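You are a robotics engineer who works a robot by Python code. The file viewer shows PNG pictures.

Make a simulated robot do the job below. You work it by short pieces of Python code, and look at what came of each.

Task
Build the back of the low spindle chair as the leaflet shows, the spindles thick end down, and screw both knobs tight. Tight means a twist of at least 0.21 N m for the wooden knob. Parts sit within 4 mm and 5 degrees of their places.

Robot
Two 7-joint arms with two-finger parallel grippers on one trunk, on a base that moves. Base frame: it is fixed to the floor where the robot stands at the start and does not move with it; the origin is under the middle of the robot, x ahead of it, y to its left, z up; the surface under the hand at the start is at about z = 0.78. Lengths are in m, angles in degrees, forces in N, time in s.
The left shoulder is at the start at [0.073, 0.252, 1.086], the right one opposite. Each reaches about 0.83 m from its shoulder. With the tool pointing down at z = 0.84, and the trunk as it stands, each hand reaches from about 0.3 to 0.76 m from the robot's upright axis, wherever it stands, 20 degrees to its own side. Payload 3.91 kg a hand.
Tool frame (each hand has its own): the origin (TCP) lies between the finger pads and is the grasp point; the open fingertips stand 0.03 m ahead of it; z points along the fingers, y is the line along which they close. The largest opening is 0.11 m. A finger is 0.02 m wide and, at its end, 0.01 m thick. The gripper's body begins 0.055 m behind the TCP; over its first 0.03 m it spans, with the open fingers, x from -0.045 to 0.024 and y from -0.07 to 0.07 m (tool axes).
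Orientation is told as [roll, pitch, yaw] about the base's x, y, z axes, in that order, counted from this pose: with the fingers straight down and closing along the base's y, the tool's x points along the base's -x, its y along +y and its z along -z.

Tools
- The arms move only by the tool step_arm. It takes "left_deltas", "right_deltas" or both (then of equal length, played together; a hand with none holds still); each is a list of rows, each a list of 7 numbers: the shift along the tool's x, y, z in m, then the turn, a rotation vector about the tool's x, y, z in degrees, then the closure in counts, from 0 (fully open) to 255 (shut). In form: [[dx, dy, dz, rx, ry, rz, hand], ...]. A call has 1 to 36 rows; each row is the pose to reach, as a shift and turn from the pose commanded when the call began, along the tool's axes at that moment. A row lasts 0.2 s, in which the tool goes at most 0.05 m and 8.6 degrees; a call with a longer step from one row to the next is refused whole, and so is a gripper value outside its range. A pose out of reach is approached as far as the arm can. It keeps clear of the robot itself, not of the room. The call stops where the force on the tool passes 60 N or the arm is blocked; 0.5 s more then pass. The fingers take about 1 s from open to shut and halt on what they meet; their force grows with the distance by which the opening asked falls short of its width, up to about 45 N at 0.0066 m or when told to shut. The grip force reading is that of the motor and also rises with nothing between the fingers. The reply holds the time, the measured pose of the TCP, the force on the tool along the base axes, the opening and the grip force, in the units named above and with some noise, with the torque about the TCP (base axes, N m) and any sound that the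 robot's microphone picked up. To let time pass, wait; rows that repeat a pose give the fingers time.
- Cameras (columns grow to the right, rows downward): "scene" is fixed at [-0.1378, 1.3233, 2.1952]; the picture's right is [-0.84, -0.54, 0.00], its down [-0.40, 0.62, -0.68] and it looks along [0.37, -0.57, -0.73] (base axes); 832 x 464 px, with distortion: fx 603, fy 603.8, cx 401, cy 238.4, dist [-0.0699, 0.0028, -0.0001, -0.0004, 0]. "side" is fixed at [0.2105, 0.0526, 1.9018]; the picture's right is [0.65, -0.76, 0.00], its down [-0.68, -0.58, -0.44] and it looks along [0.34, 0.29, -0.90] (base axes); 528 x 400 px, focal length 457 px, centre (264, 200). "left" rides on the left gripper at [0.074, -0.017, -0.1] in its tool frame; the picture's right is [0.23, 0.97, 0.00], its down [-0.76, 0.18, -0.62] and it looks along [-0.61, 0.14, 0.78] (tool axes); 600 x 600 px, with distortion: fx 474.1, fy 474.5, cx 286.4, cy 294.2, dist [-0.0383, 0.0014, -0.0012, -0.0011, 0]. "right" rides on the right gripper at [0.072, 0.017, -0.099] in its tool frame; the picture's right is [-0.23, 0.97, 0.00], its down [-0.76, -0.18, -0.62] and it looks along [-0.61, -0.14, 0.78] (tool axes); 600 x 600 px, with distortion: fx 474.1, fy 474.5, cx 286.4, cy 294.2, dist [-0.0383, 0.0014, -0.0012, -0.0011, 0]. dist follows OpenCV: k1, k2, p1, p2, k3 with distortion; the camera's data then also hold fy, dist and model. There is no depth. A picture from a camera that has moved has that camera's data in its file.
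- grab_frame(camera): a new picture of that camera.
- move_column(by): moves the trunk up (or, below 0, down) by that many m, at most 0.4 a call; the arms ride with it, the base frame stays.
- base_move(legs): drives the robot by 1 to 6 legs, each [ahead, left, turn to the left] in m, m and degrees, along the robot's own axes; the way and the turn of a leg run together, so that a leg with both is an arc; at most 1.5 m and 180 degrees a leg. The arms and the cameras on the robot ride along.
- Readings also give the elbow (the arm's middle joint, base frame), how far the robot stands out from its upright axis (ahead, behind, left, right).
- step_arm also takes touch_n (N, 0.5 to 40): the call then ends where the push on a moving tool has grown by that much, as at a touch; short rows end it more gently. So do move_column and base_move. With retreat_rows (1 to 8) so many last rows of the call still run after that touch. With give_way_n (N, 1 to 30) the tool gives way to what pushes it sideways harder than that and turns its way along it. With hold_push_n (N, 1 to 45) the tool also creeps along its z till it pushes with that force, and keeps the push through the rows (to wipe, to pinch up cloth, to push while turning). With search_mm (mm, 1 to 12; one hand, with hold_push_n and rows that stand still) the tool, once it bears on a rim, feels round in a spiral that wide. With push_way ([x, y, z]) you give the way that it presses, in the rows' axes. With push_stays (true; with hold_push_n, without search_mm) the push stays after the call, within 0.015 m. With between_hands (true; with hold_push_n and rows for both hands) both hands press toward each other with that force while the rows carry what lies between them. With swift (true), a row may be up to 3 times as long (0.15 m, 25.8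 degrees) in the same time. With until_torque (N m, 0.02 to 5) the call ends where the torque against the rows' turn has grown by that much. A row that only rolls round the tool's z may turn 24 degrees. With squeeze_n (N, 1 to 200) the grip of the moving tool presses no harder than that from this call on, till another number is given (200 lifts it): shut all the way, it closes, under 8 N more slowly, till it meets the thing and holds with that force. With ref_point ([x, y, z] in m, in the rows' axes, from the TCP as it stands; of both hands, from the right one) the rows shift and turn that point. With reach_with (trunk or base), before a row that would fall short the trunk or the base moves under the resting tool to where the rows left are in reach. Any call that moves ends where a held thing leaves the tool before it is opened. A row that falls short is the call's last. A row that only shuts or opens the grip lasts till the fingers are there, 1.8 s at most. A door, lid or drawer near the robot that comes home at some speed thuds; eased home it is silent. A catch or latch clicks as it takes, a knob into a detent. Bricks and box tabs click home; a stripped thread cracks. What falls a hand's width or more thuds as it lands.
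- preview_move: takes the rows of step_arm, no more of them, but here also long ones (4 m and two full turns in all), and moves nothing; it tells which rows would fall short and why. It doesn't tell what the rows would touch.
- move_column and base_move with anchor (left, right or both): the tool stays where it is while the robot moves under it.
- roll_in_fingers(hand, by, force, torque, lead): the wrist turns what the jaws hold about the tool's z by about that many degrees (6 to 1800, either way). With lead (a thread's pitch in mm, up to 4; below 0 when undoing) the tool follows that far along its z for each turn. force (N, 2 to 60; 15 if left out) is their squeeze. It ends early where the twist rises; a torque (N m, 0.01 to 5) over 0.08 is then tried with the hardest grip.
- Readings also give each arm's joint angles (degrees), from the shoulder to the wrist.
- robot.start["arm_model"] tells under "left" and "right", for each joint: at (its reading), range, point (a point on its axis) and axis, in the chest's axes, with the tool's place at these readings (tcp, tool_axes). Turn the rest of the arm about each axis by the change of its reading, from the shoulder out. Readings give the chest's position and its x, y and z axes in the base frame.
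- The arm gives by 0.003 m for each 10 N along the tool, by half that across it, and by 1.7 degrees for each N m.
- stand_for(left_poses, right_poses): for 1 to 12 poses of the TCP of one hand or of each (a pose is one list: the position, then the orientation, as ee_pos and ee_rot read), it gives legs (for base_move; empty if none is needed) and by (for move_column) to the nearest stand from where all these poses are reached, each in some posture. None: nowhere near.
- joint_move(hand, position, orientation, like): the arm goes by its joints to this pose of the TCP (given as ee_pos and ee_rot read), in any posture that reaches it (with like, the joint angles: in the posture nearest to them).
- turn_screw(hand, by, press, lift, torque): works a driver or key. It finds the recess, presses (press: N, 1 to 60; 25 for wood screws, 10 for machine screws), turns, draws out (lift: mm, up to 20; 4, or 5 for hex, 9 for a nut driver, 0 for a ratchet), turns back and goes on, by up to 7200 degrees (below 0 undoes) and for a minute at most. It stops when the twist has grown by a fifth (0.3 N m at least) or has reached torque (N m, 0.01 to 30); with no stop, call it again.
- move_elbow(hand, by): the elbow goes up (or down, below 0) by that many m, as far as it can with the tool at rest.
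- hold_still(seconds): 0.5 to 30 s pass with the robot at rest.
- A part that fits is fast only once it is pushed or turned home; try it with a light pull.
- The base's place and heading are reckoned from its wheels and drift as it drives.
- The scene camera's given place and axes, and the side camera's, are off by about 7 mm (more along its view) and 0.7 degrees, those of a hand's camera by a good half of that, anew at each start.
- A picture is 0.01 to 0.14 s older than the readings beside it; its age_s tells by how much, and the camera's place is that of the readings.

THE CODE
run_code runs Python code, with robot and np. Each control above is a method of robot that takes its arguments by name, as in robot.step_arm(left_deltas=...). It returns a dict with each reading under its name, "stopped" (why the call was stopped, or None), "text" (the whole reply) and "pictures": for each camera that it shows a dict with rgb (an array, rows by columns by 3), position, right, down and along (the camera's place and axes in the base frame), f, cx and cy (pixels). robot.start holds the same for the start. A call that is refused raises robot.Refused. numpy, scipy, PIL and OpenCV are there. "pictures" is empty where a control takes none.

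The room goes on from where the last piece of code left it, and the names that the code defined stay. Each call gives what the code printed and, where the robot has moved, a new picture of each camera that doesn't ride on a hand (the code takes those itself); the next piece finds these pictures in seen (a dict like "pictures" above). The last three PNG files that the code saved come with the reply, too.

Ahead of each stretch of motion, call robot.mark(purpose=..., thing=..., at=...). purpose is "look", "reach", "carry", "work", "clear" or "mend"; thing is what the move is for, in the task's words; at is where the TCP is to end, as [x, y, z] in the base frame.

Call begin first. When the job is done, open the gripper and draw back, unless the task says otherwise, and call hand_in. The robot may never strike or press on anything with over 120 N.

Request:
begin()

```text
The code runs in /workdir/runs/start0.
t: 0.0
left_ee_pos: [0.3584, 0.4791, 1.0327]
left_ee_rot: [-0.1, 0.0, -0.1]
left_wrist_force: [-0.3, 0.7, 0.2]
left_ft_torque: [-0.01, 0.02, 0.01]
left_gripper_width: 0.11
left_gripper_force: 0.0
left_joint angles: [50.9, 111.0, -9.7, 116.4, 112.8, -91.2, 21.2]
left_elbow: [0.0599, 0.5663, 1.2019]
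right_ee_pos: [0.3617, 0.0559, 1.0567]
right_ee_rot: [0.0, 0.0, 0.0]
right_wrist_force: [-0.1, 0.6, 1.2]
right_ft_torque: [0.0, 0.02, -0.02]
right_gripper_width: 0.1102
right_gripper_force: 0.1
right_joint angles: [127.6, 1.1, -68.3, 101.8, 101.8, -109.7, 104.1]
right_elbow: [0.4059, -0.2295, 1.1355]
trunk travel left (down, up): [-0.35, 0.164]
robot x, y, heading: [-0.0024, 0.0017, 0.1]
stands out: [0.465, 0.306, 0.639, 0.317]
chest position: [0.0558, 0.0004, 1.0962]
chest axes: [[0.8595, 0.0, -0.5112], [0.0, 1.0, 0.0], [0.5112, 0.0, 0.8595]]
at 0 s; pictures: scene, side
```

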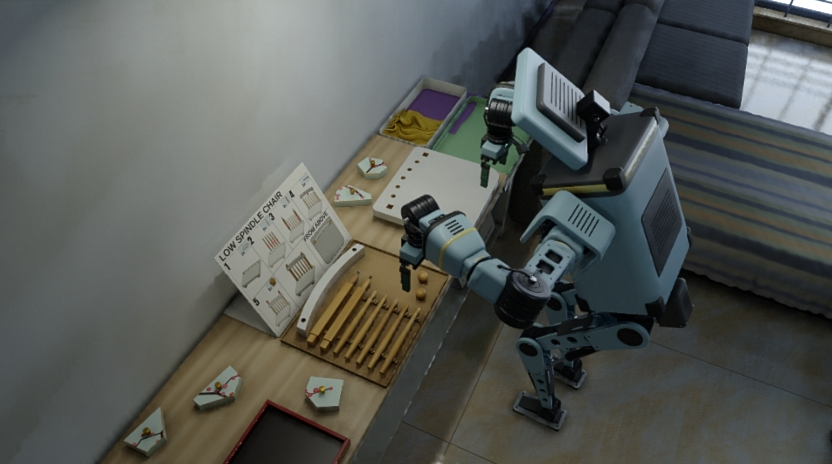

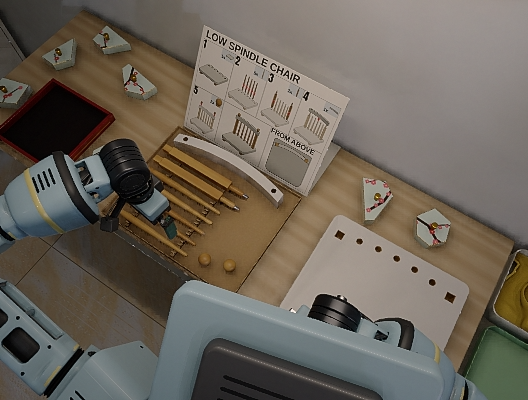

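```python
from PIL import Image
import cv2, json
print(robot.start.keys())
print({k:v for k,v in robot.start.items() if k not in('pictures','text')})
P={}
for c in ['scene','side','left','right']:
    r=robot.grab_frame(camera=c)
    P[c]=r['pictures'][c]
    print(c,{k:v for k,v in P[c].items() if k!='rgb'})
Image.fromarray(P['left']['rgb']).resize((1200,1200),Image.LANCZOS).save('l.png')
Image.fromarray(P['right']['rgb']).resize((1200,1200),Image.LANCZOS).save('r.png')
Image.fromarray(P['side']['rgb'][10:210,170:370]).resize((1200,1200),Image.LANCZOS).save('s.png')
```

```text
dict_keys(['stopped', 'text', 't', 'left_ee_pos', 'left_ee_rot', 'left_wrist_force', 'left_ft_torque', 'left_gripper_width', 'left_gripper_force', 'left_joint angles', 'left_elbow', 'right_ee_pos', 'right_ee_rot', 'right_wrist_force', 'right_ft_torque', 'right_gripper_width', 'right_gripper_force', 'right_joint angles', 'right_elbow', 'trunk travel left (down, up)', 'robot x, y, heading', 'stands out', 'chest position', 'chest axes', 'pictures', 'arm_model'])
{'stopped': None, 't': 0.0, 'left_ee_pos': [0.3584, 0.4791, 1.0327], 'left_ee_rot': [-0.1, 0.0, -0.1], 'left_wrist_force': [-0.3, 0.7, 0.2], 'left_ft_torque': [-0.01, 0.02, 0.01], 'left_gripper_width': 0.11, 'left_gripper_force': 0.0, 'left_joint angles': [50.9, 111.0, -9.7, 116.4, 112.8, -91.2, 21.2], 'left_elbow': [0.0599, 0.5663, 1.2019], 'right_ee_pos': [0.3617, 0.0559, 1.0567], 'right_ee_rot': [0.0, 0.0, 0.0], 'right_wrist_force': [-0.1, 0.6, 1.2], 'right_ft_torque': [0.0, 0.02, -0.02], 'right_gripper_width': 0.1102, 'right_gripper_force': 0.1, 'right_joint angles': [127.6, 1.1, -68.3, 101.8, 101.8, -109.7, 104.1], 'right_elbow': [0.4059, -0.2295, 1.1355], 'trunk travel left (down, up)': [-0.35, 0.164], 'robot x, y, heading': [-0.0024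, 0.0017, 0.1], 'stands out': [0.465, 0.306, 0.639, 0.317], 'chest position': [0.0558, 0.0004, 1.0962], 'chest axes': [[0.8595, 0.0, -0.5112], [0.0, 1.0, 0.0], [0.5112, 0.0, 0.8595]], 'arm_model': {'left': {'at': [50.91, 110.97, -9.73, 116.41, 112.81, -91.24, 21.18], 'range': [[-66.0, 170.0], [-23.0, 147.0], [-147.0, 147.0], [2.0, 144.0], [-164.0, 164.0], [-115.0, 115.0], [-172.0, 172.0]], 'point': [[0.02, 0.182, 0.0], [0.02, 0.252, 0.0], [-0.0077, 0.3452, 0.0225], [-0.0501, 0.5646, 0.0951], [0.03, 0.555, 0.1587], [0.195, 0.4795, 0.2623], [0.2231, 0.4794, 0.215]], 'axis': [[0.0, -1.0, 0.0], [0.6305, 0.0, 0.7762], [0.2778, -0.9338, -0.2257], [0.6078, 0.3528, -0.7114], [-0.7898, 0.3611, -0.4958], [-0.3112, -0.9325, -0.1834], [-0.5113, 0.0016, 0.8594]], 'slides': [False, False, False, False, False, False, False], 'tcp': [0.2921, 0.4792, 0.099], 'tool_axes': [[-0.8594, -0.0001, -0.5113], [0.0007, 1.0, -0.0015], [0.5113, -0.0016, -0.8594]]}, 'right': {'at': [127.62, 1.09, -68.28, 101.78, 101.81, -109.71, 104.06], 'range': [[-66.0, 170.0], [-23.0, 147.0], [-147.0, 147.0], [2.0, 144.0], [-164.0, 164.0], [-115.0, 115.0], [-172.0, 172.0]], 'point': [[0.02, -0.182, 0.0], [0.02, -0.252, 0.0], [0.0991, -0.2539, 0.0609], [0.2772, -0.2305, 0.2122], [0.2629, -0.1356, 0.249], [0.1858, 0.0552, 0.2851], [0.2139, 0.0552, 0.2379]], 'axis': [[0.0, -1.0, 0.0], [0.6104, 0.0, -0.7921], [0.792, -0.019, 0.6103], [-0.5726, -0.37, 0.7316], [-0.3691, 0.9132, 0.1729], [0.8337, 0.2431, 0.4958], [0.5111, 0.0, -0.8595]], 'slides': [False, False, False, False, False, False, False], 'tcp': [0.2829, 0.0552, 0.1218], 'tool_axes': [[-0.8595, -0.0001, -0.5111], [-0.0001, 1.0, -0.0001], [0.5111, 0.0, -0.8595]]}}}
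scene {'position': array([-0.1378,  1.3233,  2.1952]), 'right': array([-0.8399, -0.5427,  0.    ]), 'down': array([-0.3986,  0.6169, -0.6787]), 'along': array([ 0.3683, -0.57  , -0.7345]), 'f': 603.0, 'cx': 401.0, 'cy': 238.4, 'fy': 603.8, 'dist': array([-0.0699,  0.0028, -0.0001, -0.0004,  0.    ]), 'model': 'radial', 'age_s': 0.101}
side {'position': array([0.2105, 0.0526, 1.9018]), 'right': array([ 0.6462, -0.7631,  0.    ]), 'down': array([-0.6848, -0.5799, -0.4414]), 'along': array([ 0.3369,  0.2853, -0.8973]), 'f': 457.2, 'cx': 264.0, 'cy': 200.0, 'age_s': 0.079}
left {'position': array([0.2843, 0.4625, 1.1319]), 'right': array([-0.2271,  0.9738, -0.0016]), 'down': array([0.7606, 0.1784, 0.6243]), 'along': array([ 0.6082,  0.1406, -0.7812]), 'f': 474.1, 'cx': 286.4, 'cy': 294.2, 'fy': 474.5, 'dist': array([-0.0383,  0.0014, -0.0012, -0.0011,  0.    ]), 'model': 'radial', 'age_s': 0.019}
right {'position': array([0.2884, 0.0709, 1.155 ]), 'right': array([ 2.276e-01,  9.738e-01, -5.000e-04]), 'down': array([ 0.7626, -0.1779,  0.6219]), 'along': array([ 0.6055, -0.1419, -0.7832]), 'f': 474.1, 'cx': 286.4, 'cy': 294.2, 'fy': 474.5, 'dist': array([-0.0383,  0.0014, -0.0012, -0.0011,  0.    ]), 'model': 'radial', 'age_s': 0.045}
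at 0 s; pictures: l.png, r.png, s.png
```

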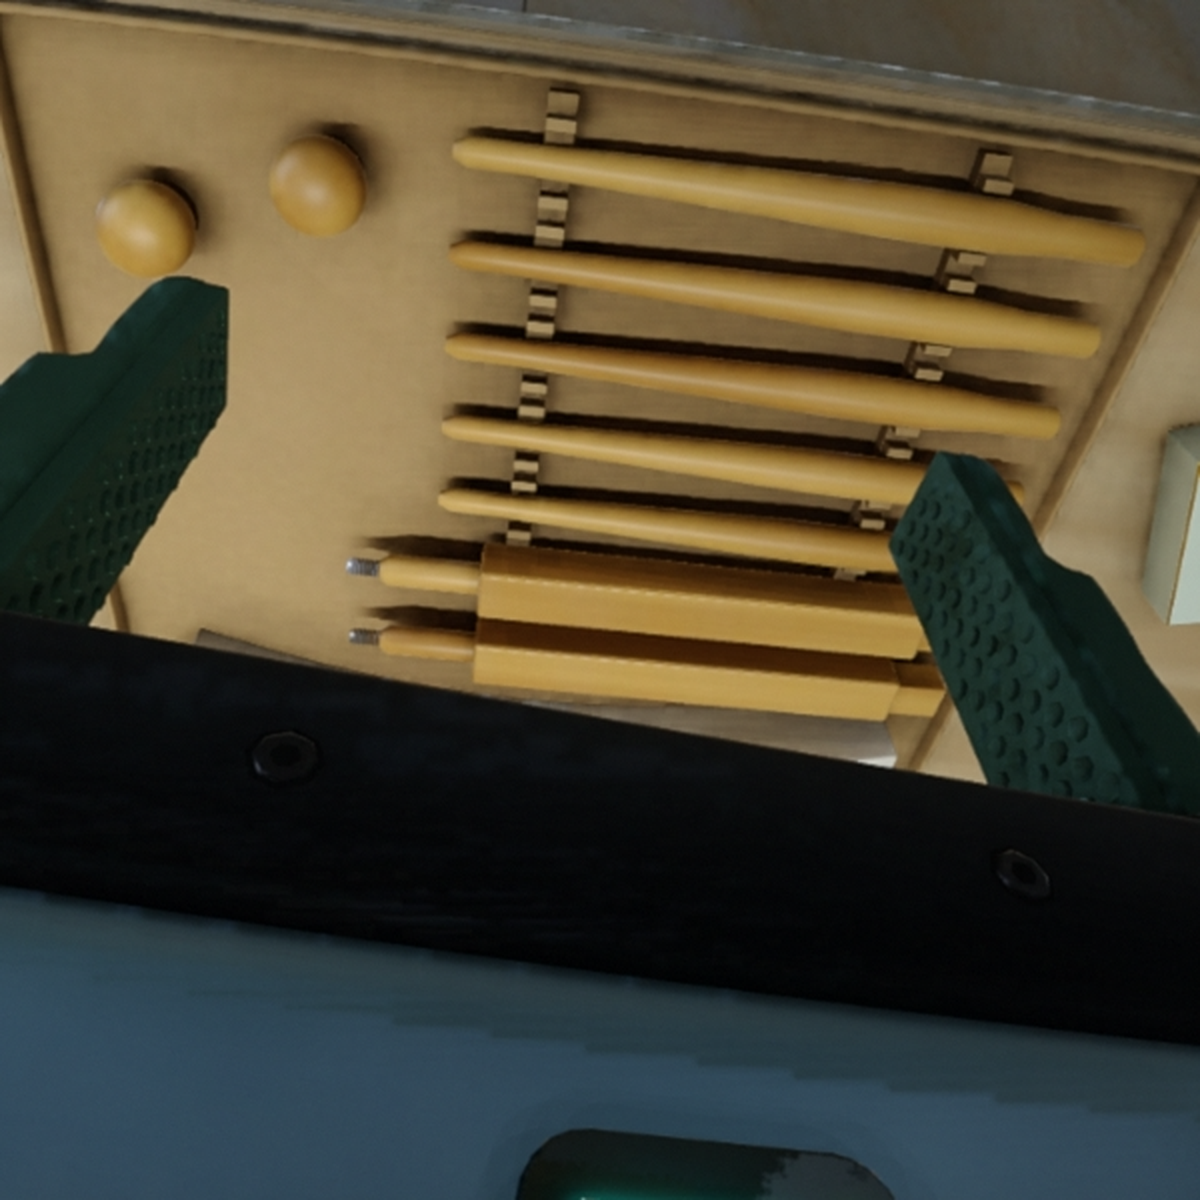

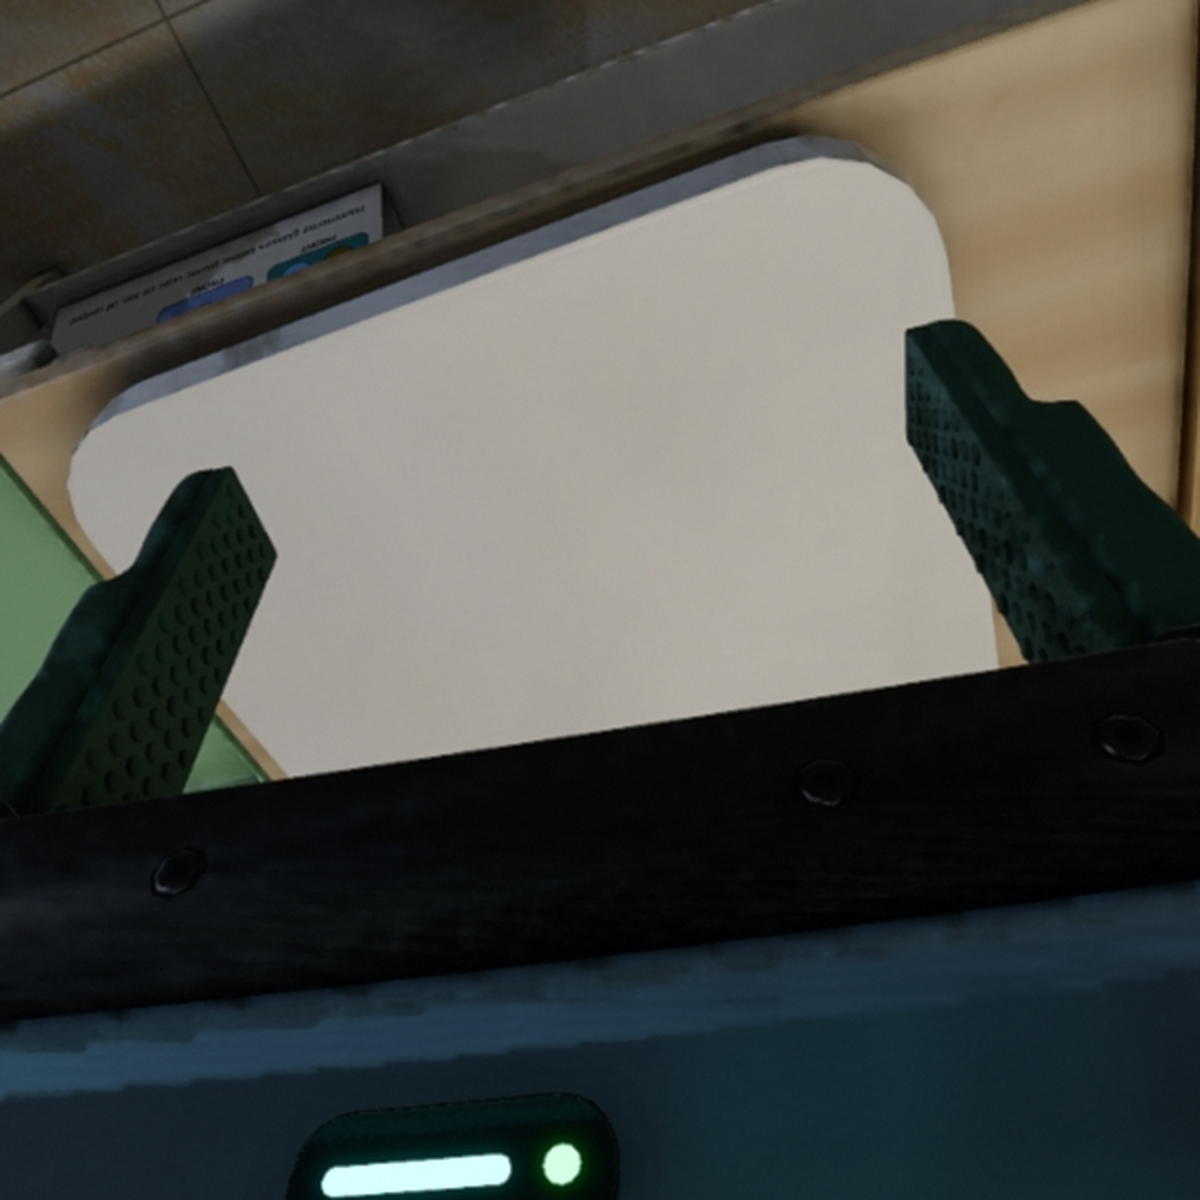

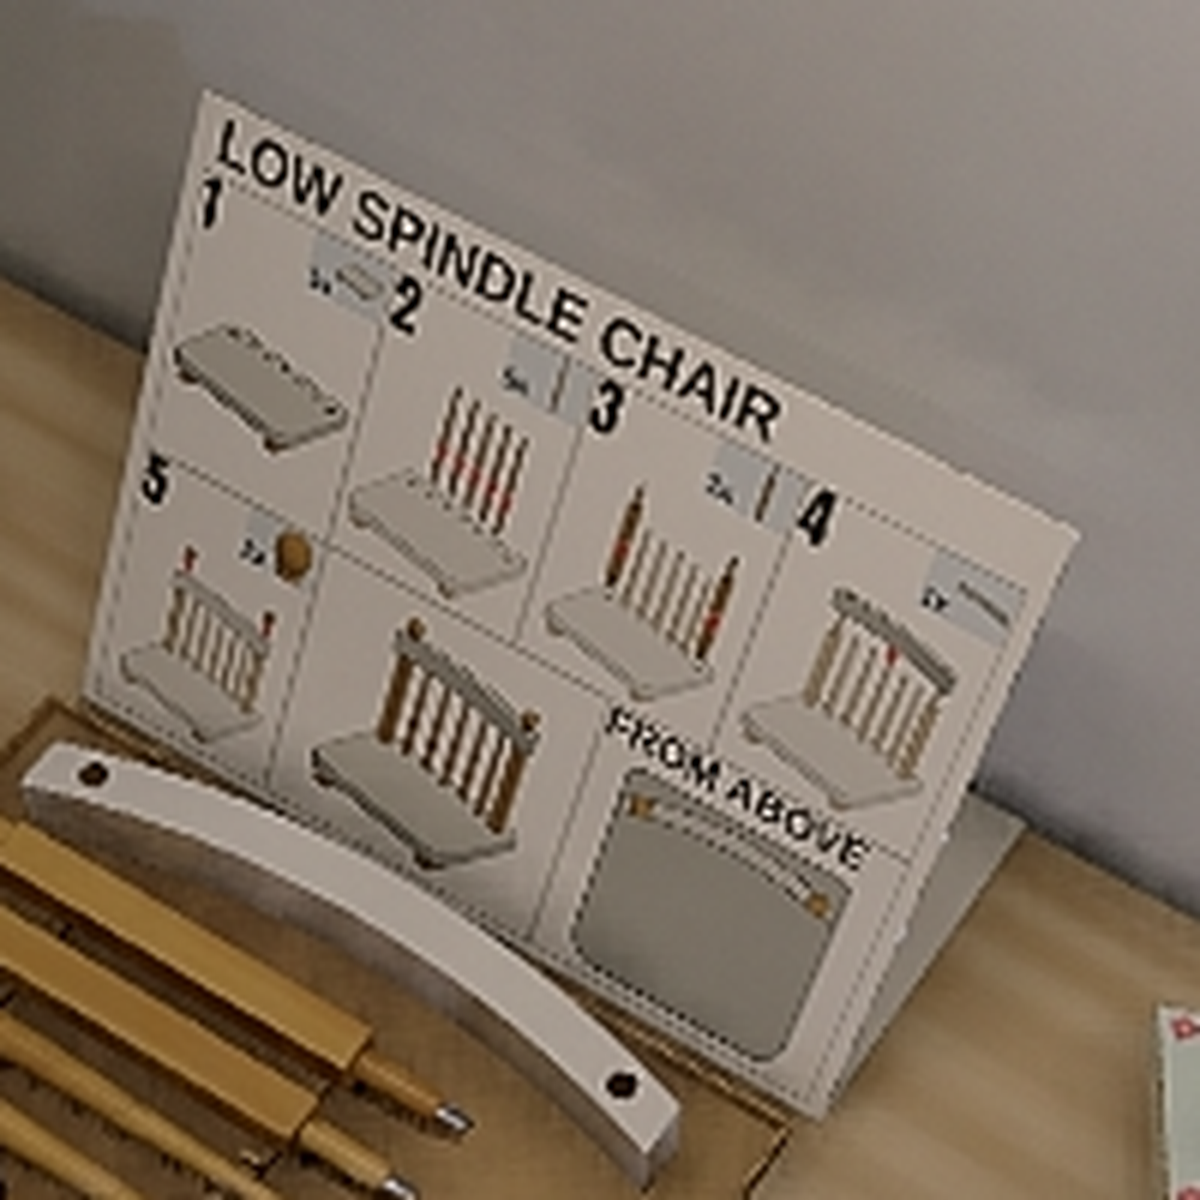

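```python
def grab(c,n=1):
    ims=[]
    for i in range(n):
        p=robot.grab_frame(camera=c)['pictures'][c]
        ims.append(p['rgb'].astype(np.float32))
    p=dict(p); p['rgb']=np.clip(np.mean(ims,0),0,255).astype(np.uint8); p['cam']=c
    return p
def crop(p,x0,y0,x1,y1,name,scale=None,gain=1.0,grid=True,pts=None):
    im=p['rgb'] if isinstance(p,dict) else p
    if scale is None: scale=max(1,int(1200/max(x1-x0,y1-y0)))
    a=np.clip(im[y0:y1,x0:x1].astype(float)*gain,0,255).astype(np.uint8)
    a=cv2.resize(a,None,fx=scale,fy=scale,interpolation=cv2.INTER_CUBIC)
    if grid:
        st=10 if (x1-x0)<160 else (20 if (x1-x0)<320 else 50)
        for x in range((x0//st+1)*st,x1,st):
            X=int((x-x0+.5)*scale); cv2.line(a,(X,0),(X,10),(255,255,0),1); cv2.putText(a,str(x),(X-12,22),0,0.4,(255,255,0),1)
        for y in range((y0//st+1)*st,y1,st):
            Y=int((y-y0+.5)*scale); cv2.line(a,(0,Y),(10,Y),(255,255,0),1); cv2.putText(a,str(y),(12,Y+4),0,0.4,(255,255,0),1)
    if pts is not None:
        for q in pts:
            cv2.drawMarker(a,(int((q[0]-x0+.5)*scale),int((q[1]-y0+.5)*scale)),(255,0,0),0,9,1)
    Image.fromarray(a).save(name); return a
def KD(p):
    K=np.array([[p['f'],0,p['cx']],[0,p.get('fy',p['f']),p['cy']],[0,0,1.]])
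    return K,np.array(p.get('dist',np.zeros(5)),float)
def camR(p):
    M=np.array([p['right'],p['down'],p['along']],float).T
    u,s,v=np.linalg.svd(M); return u@v
def ray(p,u,v):
    K,D=KD(p); n=cv2.undistortPoints(np.array([[[u,v]]],float),K,D)[0,0]
    d=camR(p)@np.array([n[0],n[1],1.]); return np.array(p['position'],float),d/np.linalg.norm(d)
def onz(p,u,v,z):
    o,d=ray(p,u,v); return o+d*(z-o[2])/d[2]
def proj(p,X):
    X=np.atleast_2d(np.array(X,float)); K,D=KD(p)
    Y=(X-np.array(p['position']))@camR(p)
    return cv2.projectPoints(Y,np.zeros(3),np.zeros(3),K,D)[0][:,0]
def tri(obs):
    A=np.zeros((3,3));b=np.zeros(3);rs=[]
    for p,u,v in obs:
        o,d=ray(p,u,v); M=np.eye(3)-np.outer(d,d); A+=M;b+=M@o; rs.append((o,M))
    X=np.linalg.solve(A,b); return X,[round(float(np.linalg.norm(M@(X-o))),4) for o,M in rs]
np.set_printoptions(precision=4,suppress=True,linewidth=160)
S0=grab('scene',8); D0=grab('side',8); L0=grab('left',4); R0=grab('right',4)
crop(S0,270,230,470,400,'a.png',gain=1.4)
crop(D0,110,110,310,310,'b.png',gain=1.4)
crop(D0,280,200,480,400,'c.png',gain=1.3)
```

```text
at 0 s; pictures: a.png, b.png, c.png
```

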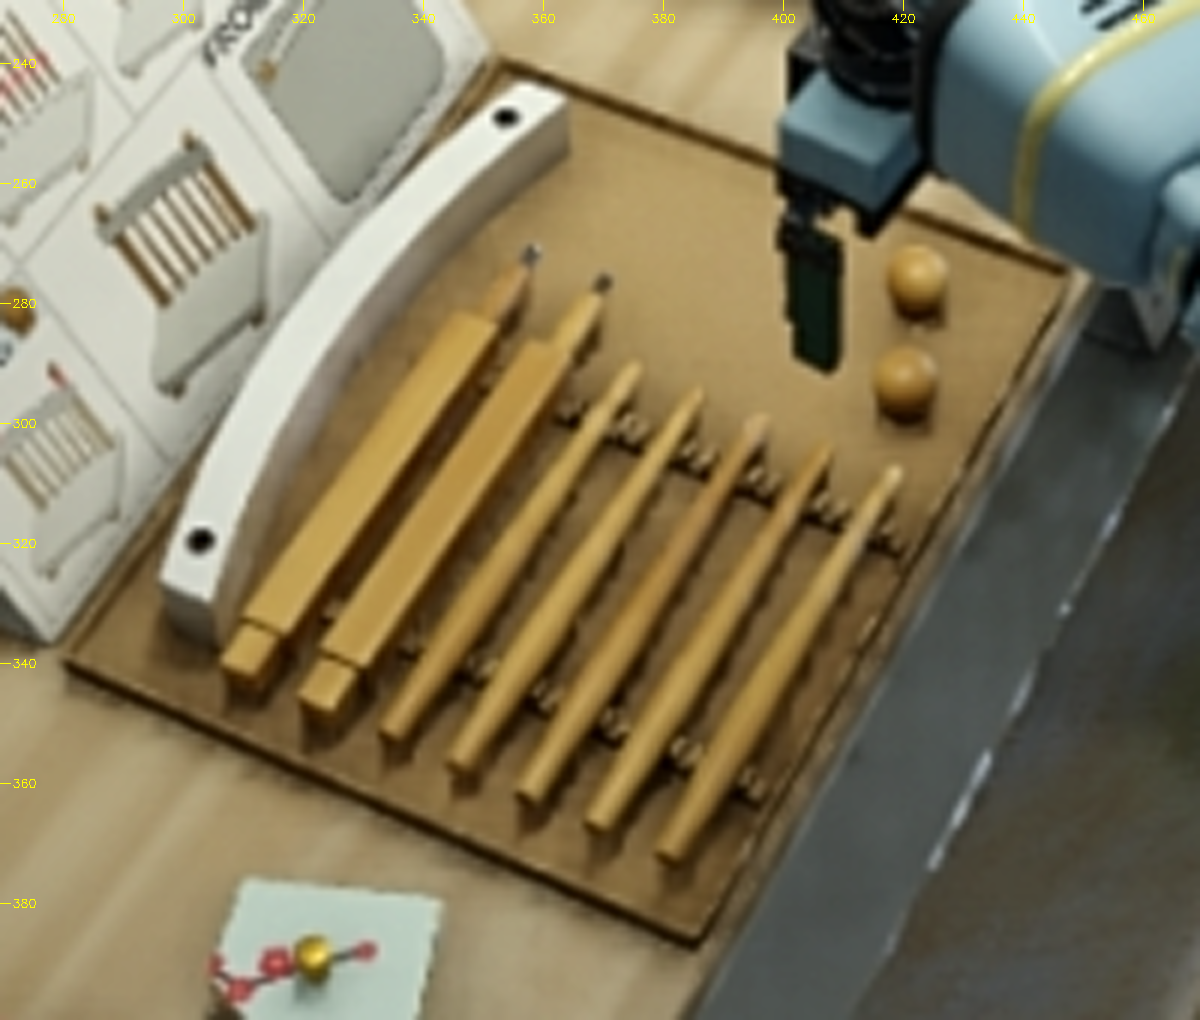

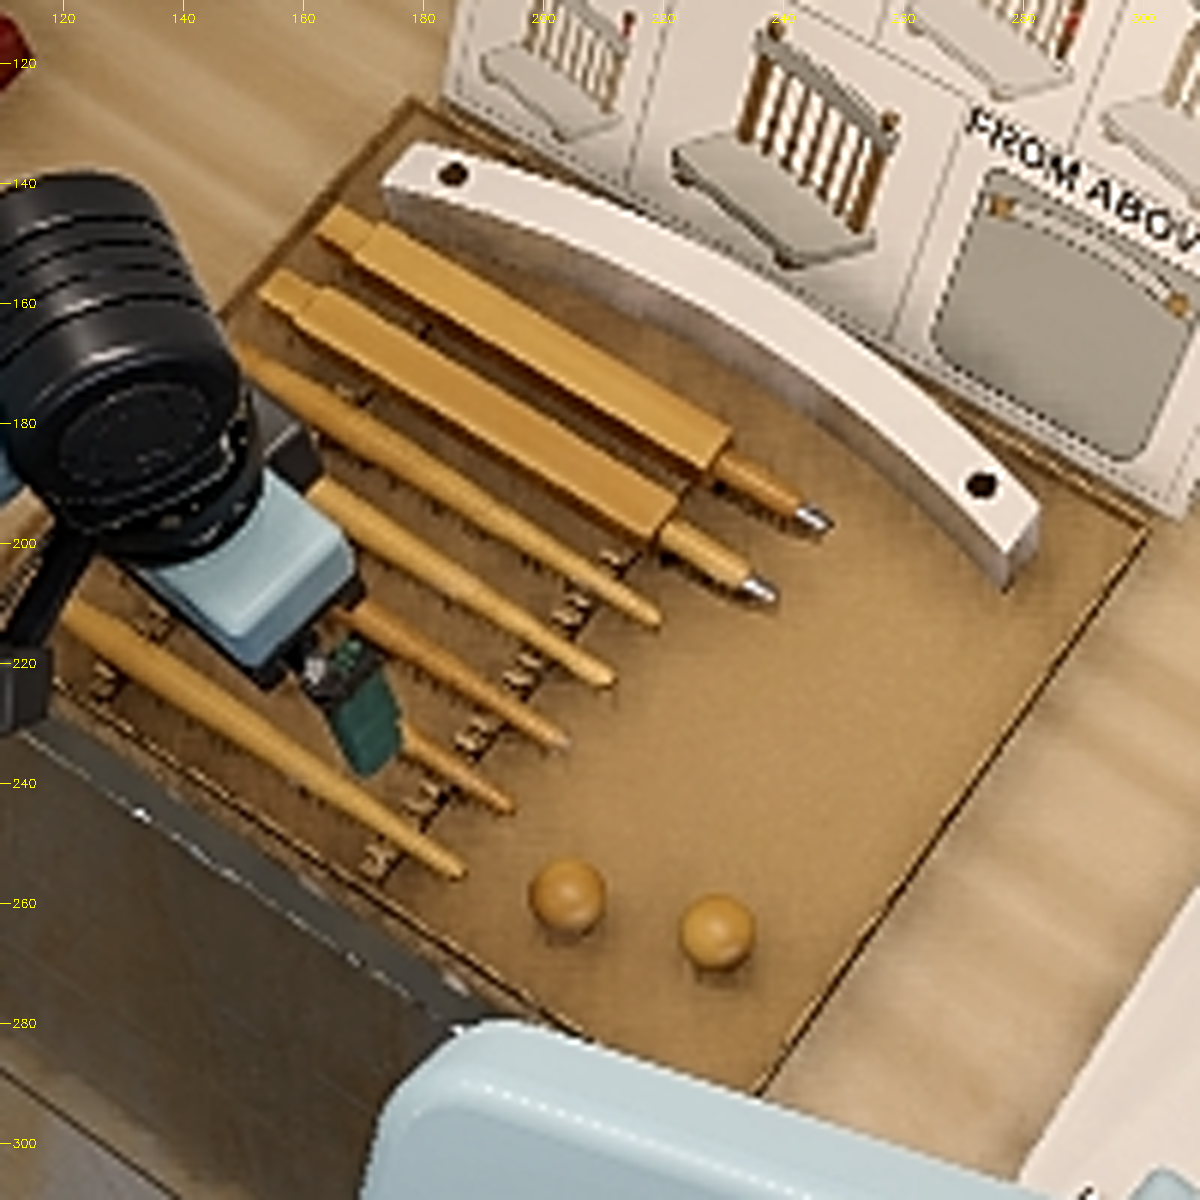

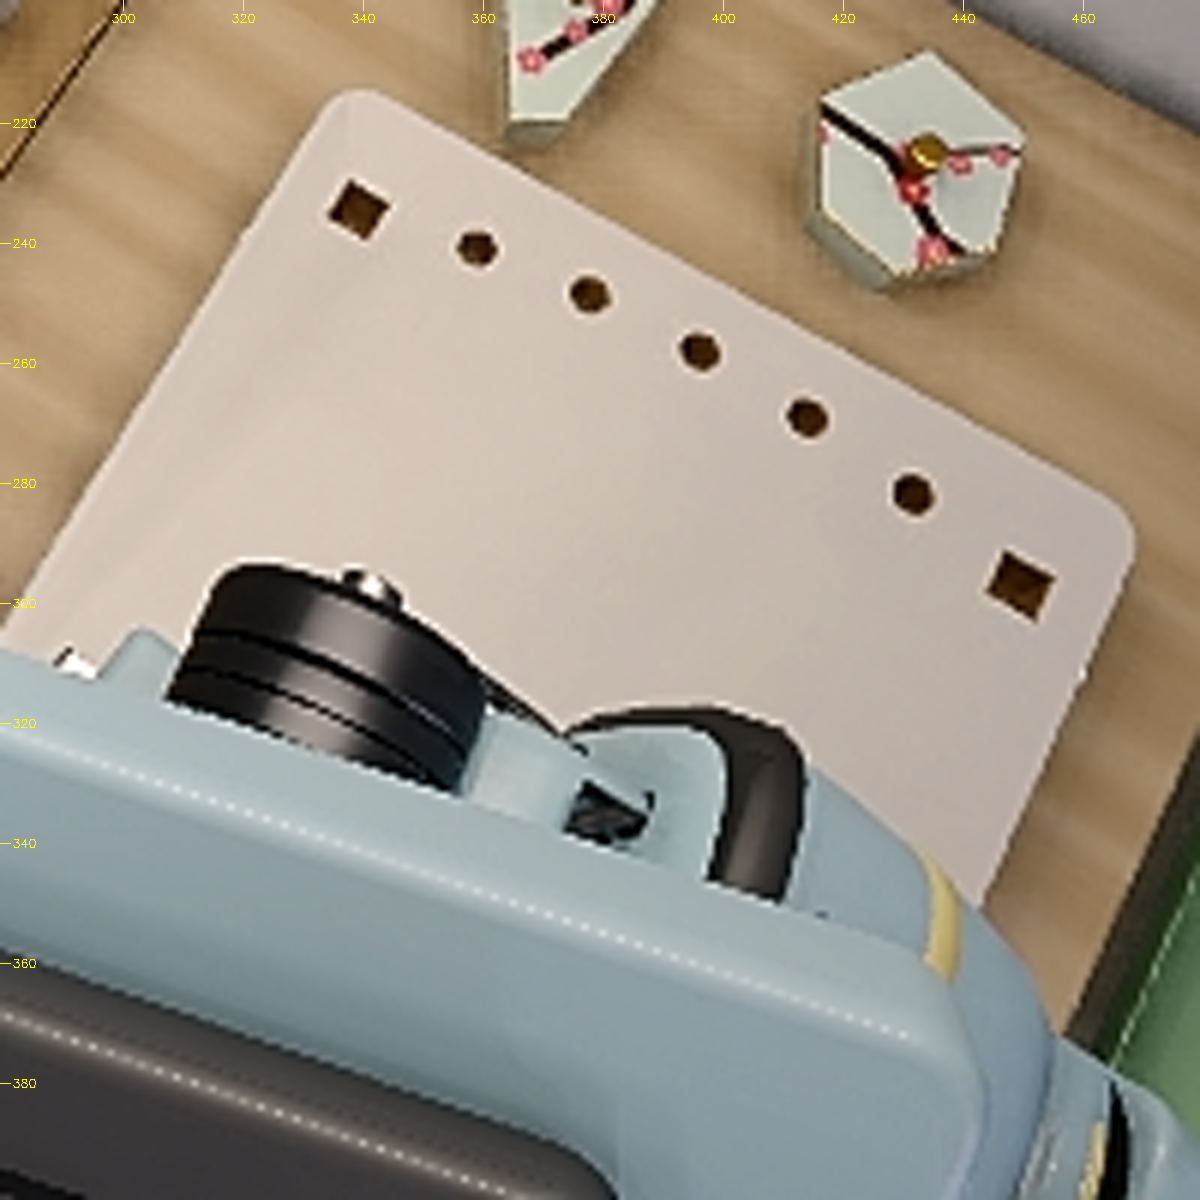

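```python
crop(S0,360,130,520,250,'a.png',gain=1.3)
crop(S0,205,155,365,345,'b.png',gain=1.2)
crop(L0,0,0,600,420,'c.png',scale=3,gain=1.1)
```

```text
at 0 s; pictures: a.png, b.png, c.png
```

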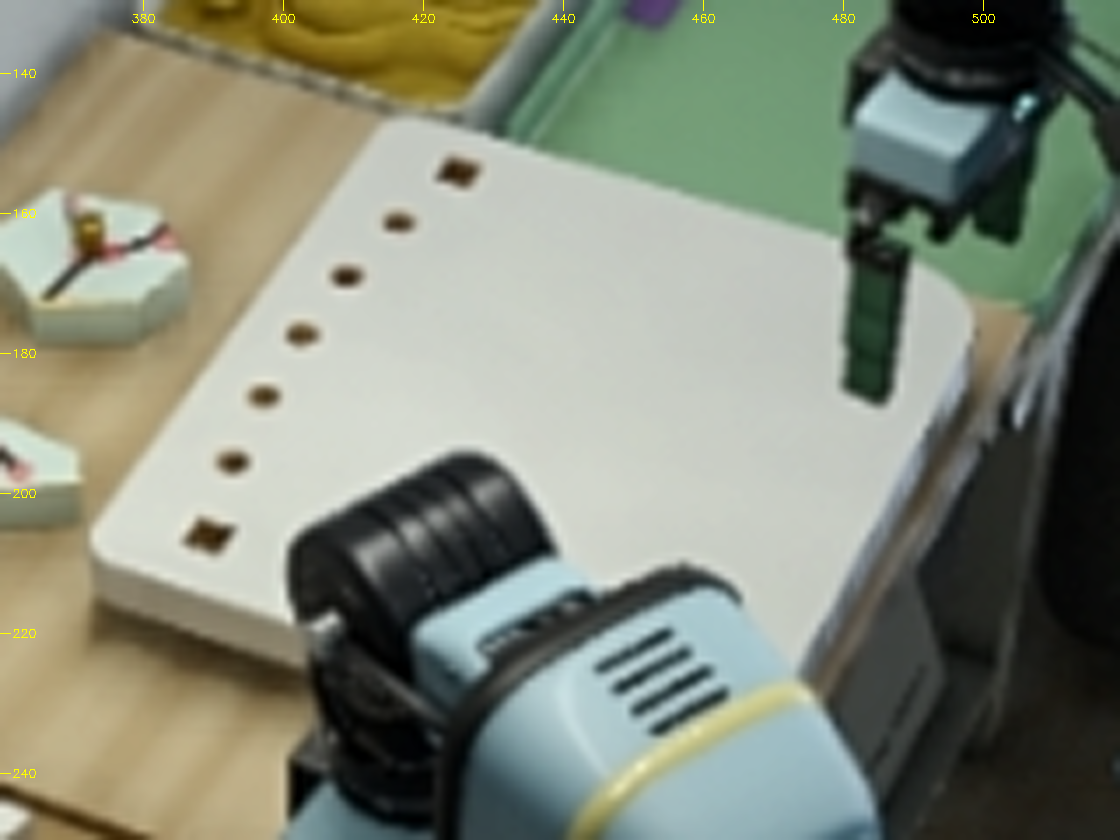

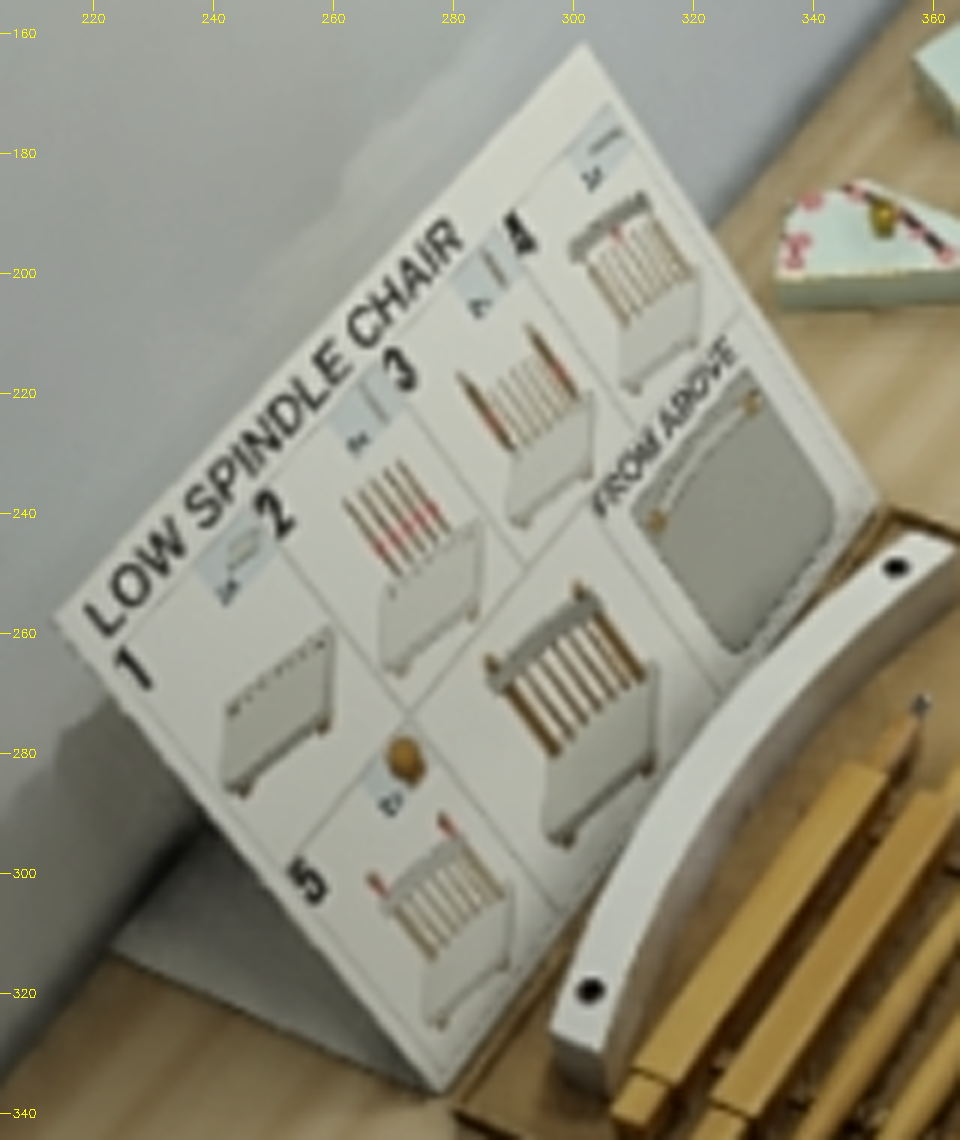

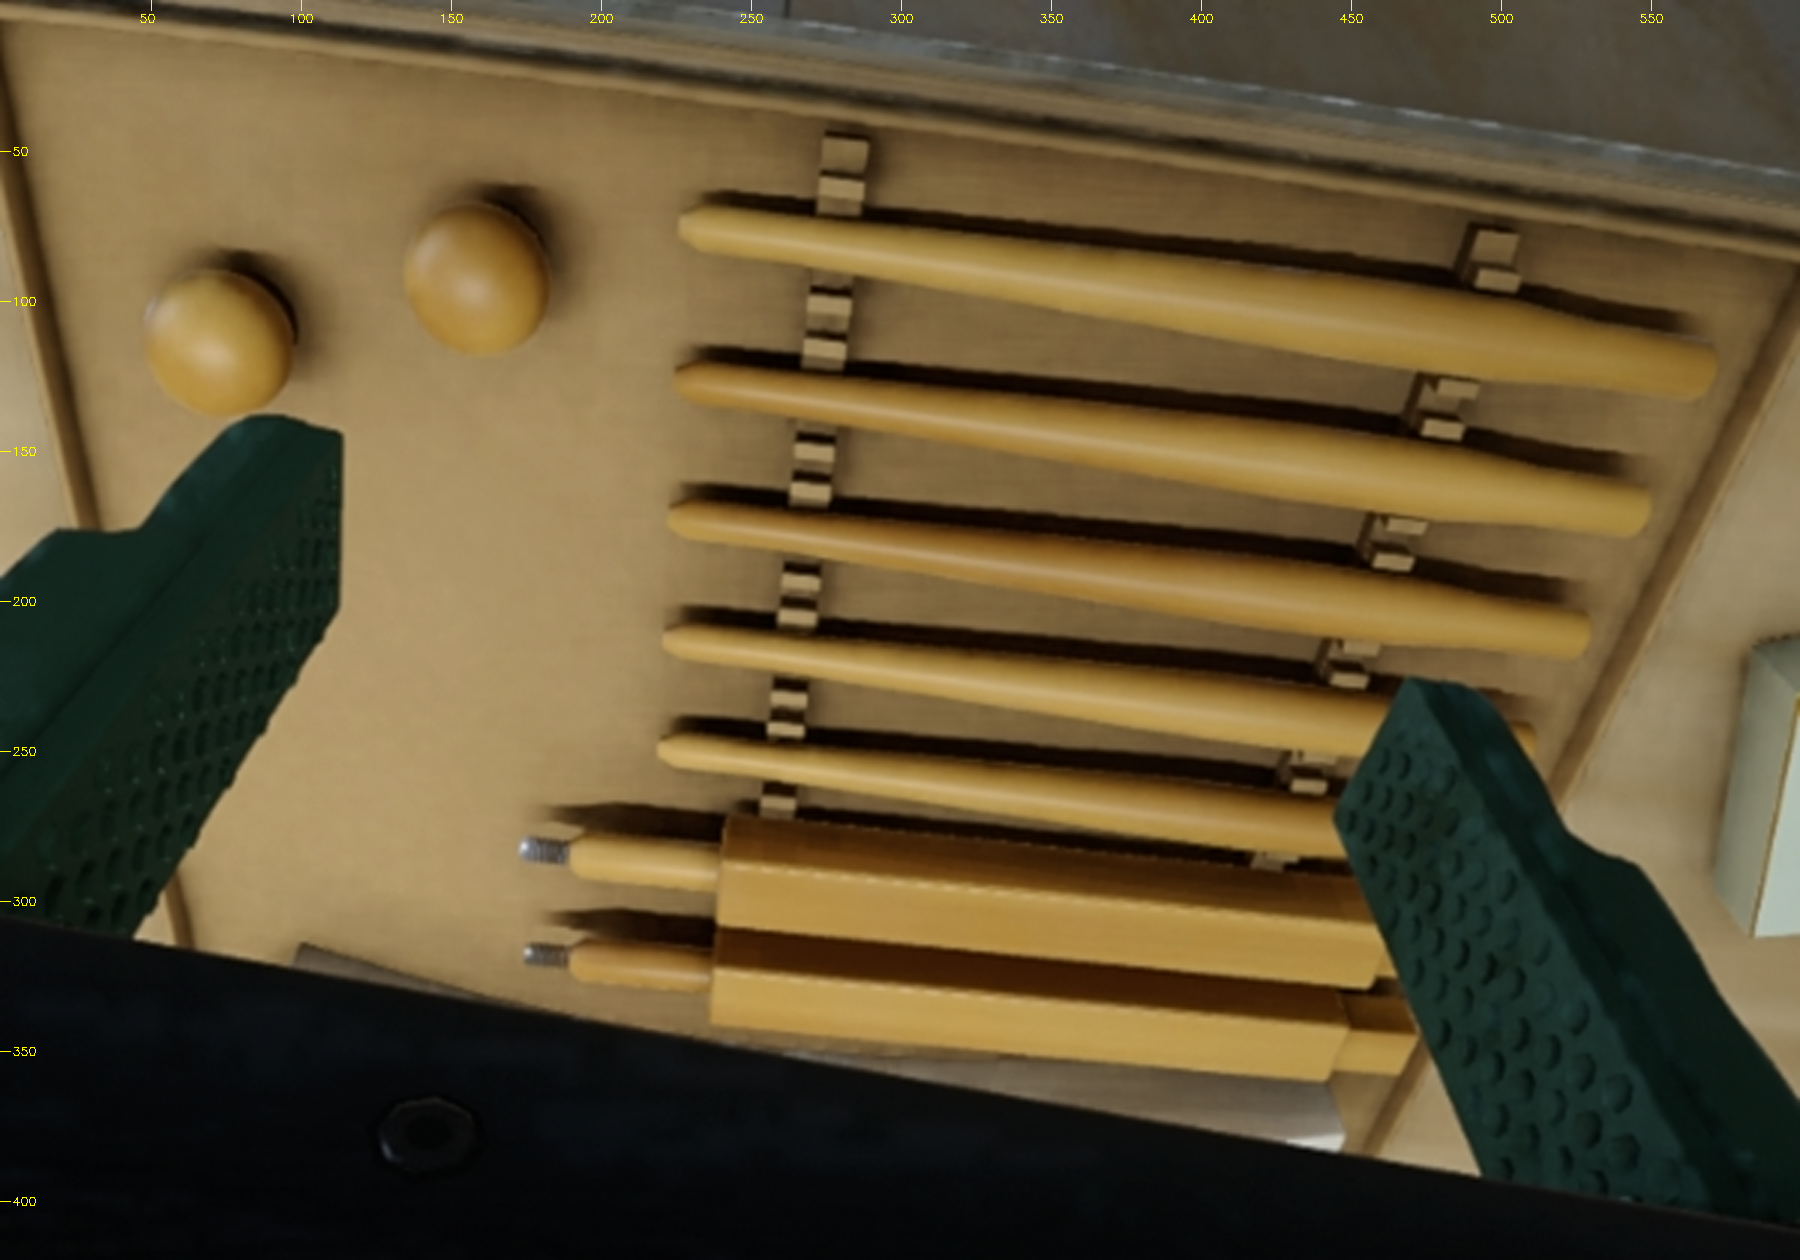

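```python
def cv_(X,Y,x0,y0,s): return (X/s+x0-.5,Y/s+y0-.5)
l=lambda X,Y:(L0,)+cv_(X,Y,0,0,3)
s=lambda X,Y:(S0,)+cv_(X,Y,270,230,6)
d=lambda X,Y:(D0,)+cv_(X,Y,110,110,6)
s2=lambda X,Y:(S0,)+cv_(X,Y,360,130,7)
d2=lambda X,Y:(D0,)+cv_(X,Y,280,200,6)
F={'kA':[l(477,278),s(905,383),d(567,896)],'kB':[l(219,343),s(917,275),d(717,932)],
't1':[l(680,228),s(896,468),d(465,874)],'t2':[l(676,380),s(828,443),d(514,808)],'t3':[l(668,518),s(762,417),d(568,744)],'t4':[l(664,640),s(698,390),d(614,683)],'t5':[l(658,748),s(636,364),d(661,623)],
'b1':[l(1712,372),s(668,856)],'b2':[l(1645,512),s(597,826)],'b3':[l(1587,635),s(526,797)],
'p1':[l(520,849),s(605,280),d(776,598)],'p2':[l(525,954),s(533,252),d(831,524)],
'p1sR':[l(722,862),s(529,340),d(654,537)],
'rhR':[s(505,117),d(981,485)],'rhL':[s(200,540),d(453,174)],
'HL':[s2(208,536),d2(358,209)],'h1':[s2(233,461),d2(477,247)],'h2':[s2(264,396),d2(589,294)],'h3':[s2(302,334),d2(700,352)],'h4':[s2(346,276),d2(807,417)],'h5':[s2(398,222),d2(913,493)],'HR':[s2(458,172),d2(1021,585)]}
for k,v in F.items(): print(k,*tri(v))
```

```text
kA [0.3915 0.4038 0.8174] [0.0042, 0.0013, 0.0055]
kB [0.4197 0.3465 0.8177] [0.0057, 0.0018, 0.0057]
t1 [0.3722 0.4445 0.8114] [0.0033, 0.0025, 0.0055]
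t2 [0.4064 0.4491 0.8103] [0.0047, 0.0015, 0.006]
t3 [0.4421 0.4521 0.8077] [0.0054, 0.0015, 0.0069]
t4 [0.4759 0.456  0.8081] [0.0058, 0.001, 0.0067]
t5 [0.5099 0.4594 0.8077] [0.0062, 0.0012, 0.0071]
b1 [0.3442 0.675  0.8111] [0.0007, 0.0007]
b2 [0.3786 0.6792 0.8104] [0.0005, 0.0005]
b3 [0.413  0.6839 0.8095] [0.0, 0.0]
p1 [0.5503 0.4268 0.8118] [0.0067, 0.0008, 0.0074]
p2 [0.5919 0.4315 0.811 ] [0.0073, 0.0019, 0.009]
p1sR [0.543  0.4848 0.8188] [0.0119, 0.0114, 0.0057]
rhR [0.6399 0.3879 0.8445] [0.0039, 0.0039]
rhL [0.6044 0.6734 0.8481] [0.0048, 0.0048]
HL [0.6479 0.1829 0.8523] [0.0041, 0.0041]
h1 [0.6653 0.136  0.8533] [0.0041, 0.0041]
h2 [0.6783 0.0898 0.8522] [0.0042, 0.0042]
h3 [0.6874 0.042  0.8511] [0.0039, 0.0039]
h4 [ 0.6922 -0.0052  0.851 ] [0.0037, 0.0037]
h5 [ 0.6925 -0.0535  0.8509] [0.0038, 0.0038]
HR [ 0.6889 -0.1046  0.8489] [0.0037, 0.0037]
at 0 s; pictures: none, as the robot has not moved
```

```python
crop(S0,420,230,720,460,'a.png',gain=2.0)
for uv in [(514,408),(520,393),(566,413),(558,430),(580,388),(587,374)]: print(uv,onz(S0,*uv,0.02))
# table edge
for uv in [(385,398),(452,276),(507,174),(345,462)]: print('edge',uv,onz(S0,*uv,0.78))
print(robot.stand_for(left_poses=[[0.69,0.04,1.15,0,0,-82]]))
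print(robot.stand_for(left_poses=[[0.69,0.04,1.15,0,0,-82],[0.655,0.535,0.83,0,0,-83]]))
print(robot.stand_for(left_poses=[[0.69,0.04,1.15,0,0,98],[0.655,0.535,0.83,0,0,97],[0.689,-0.105,1.14,0,0,0],[0.36,0.6,0.81,0,0,97]]))
```

```text
(514, 408) [0.0891 0.1547 0.02  ]
(520, 393) [0.0975 0.0826 0.02  ]
(566, 413) [-0.0932  0.0648  0.02  ]
(558, 430) [-0.0949  0.1474  0.02  ]
(580, 388) [-0.0985 -0.0677  0.02  ]
(587, 374) [-0.0989 -0.1436  0.02  ]
edge (385, 398) [0.3028 0.7174 0.78  ]
edge (452, 276) [0.3584 0.2711 0.78  ]
edge (507, 174) [ 0.4242 -0.2413  0.78  ]
edge (345, 462) [0.2888 0.9106 0.78  ]
{'stopped': None, 'text': 'legs: [[0.15, 0.0, 0.0], [0.0, 0.0, -15.0]]\nby: 0.0', 'legs': [[0.15, 0.0, 0.0], [0.0, 0.0, -15.0]], 'by': 0.0, 'pictures': {}}
{'stopped': None, 'text': 'legs: [[0.15, 0.0, 0.0], [0.0, 0.0, -15.0]]\nby: 0.0', 'legs': [[0.15, 0.0, 0.0], [0.0, 0.0, -15.0]], 'by': 0.0, 'pictures': {}}
{'stopped': None, 'text': 'legs: [[0.15, 0.0, 0.0], [0.0, 0.0, -30.0]]\nby: 0.0', 'legs': [[0.15, 0.0, 0.0], [0.0, 0.0, -30.0]], 'by': 0.0, 'pictures': {}}
at 0 s; pictures: scene, side, a.png
```

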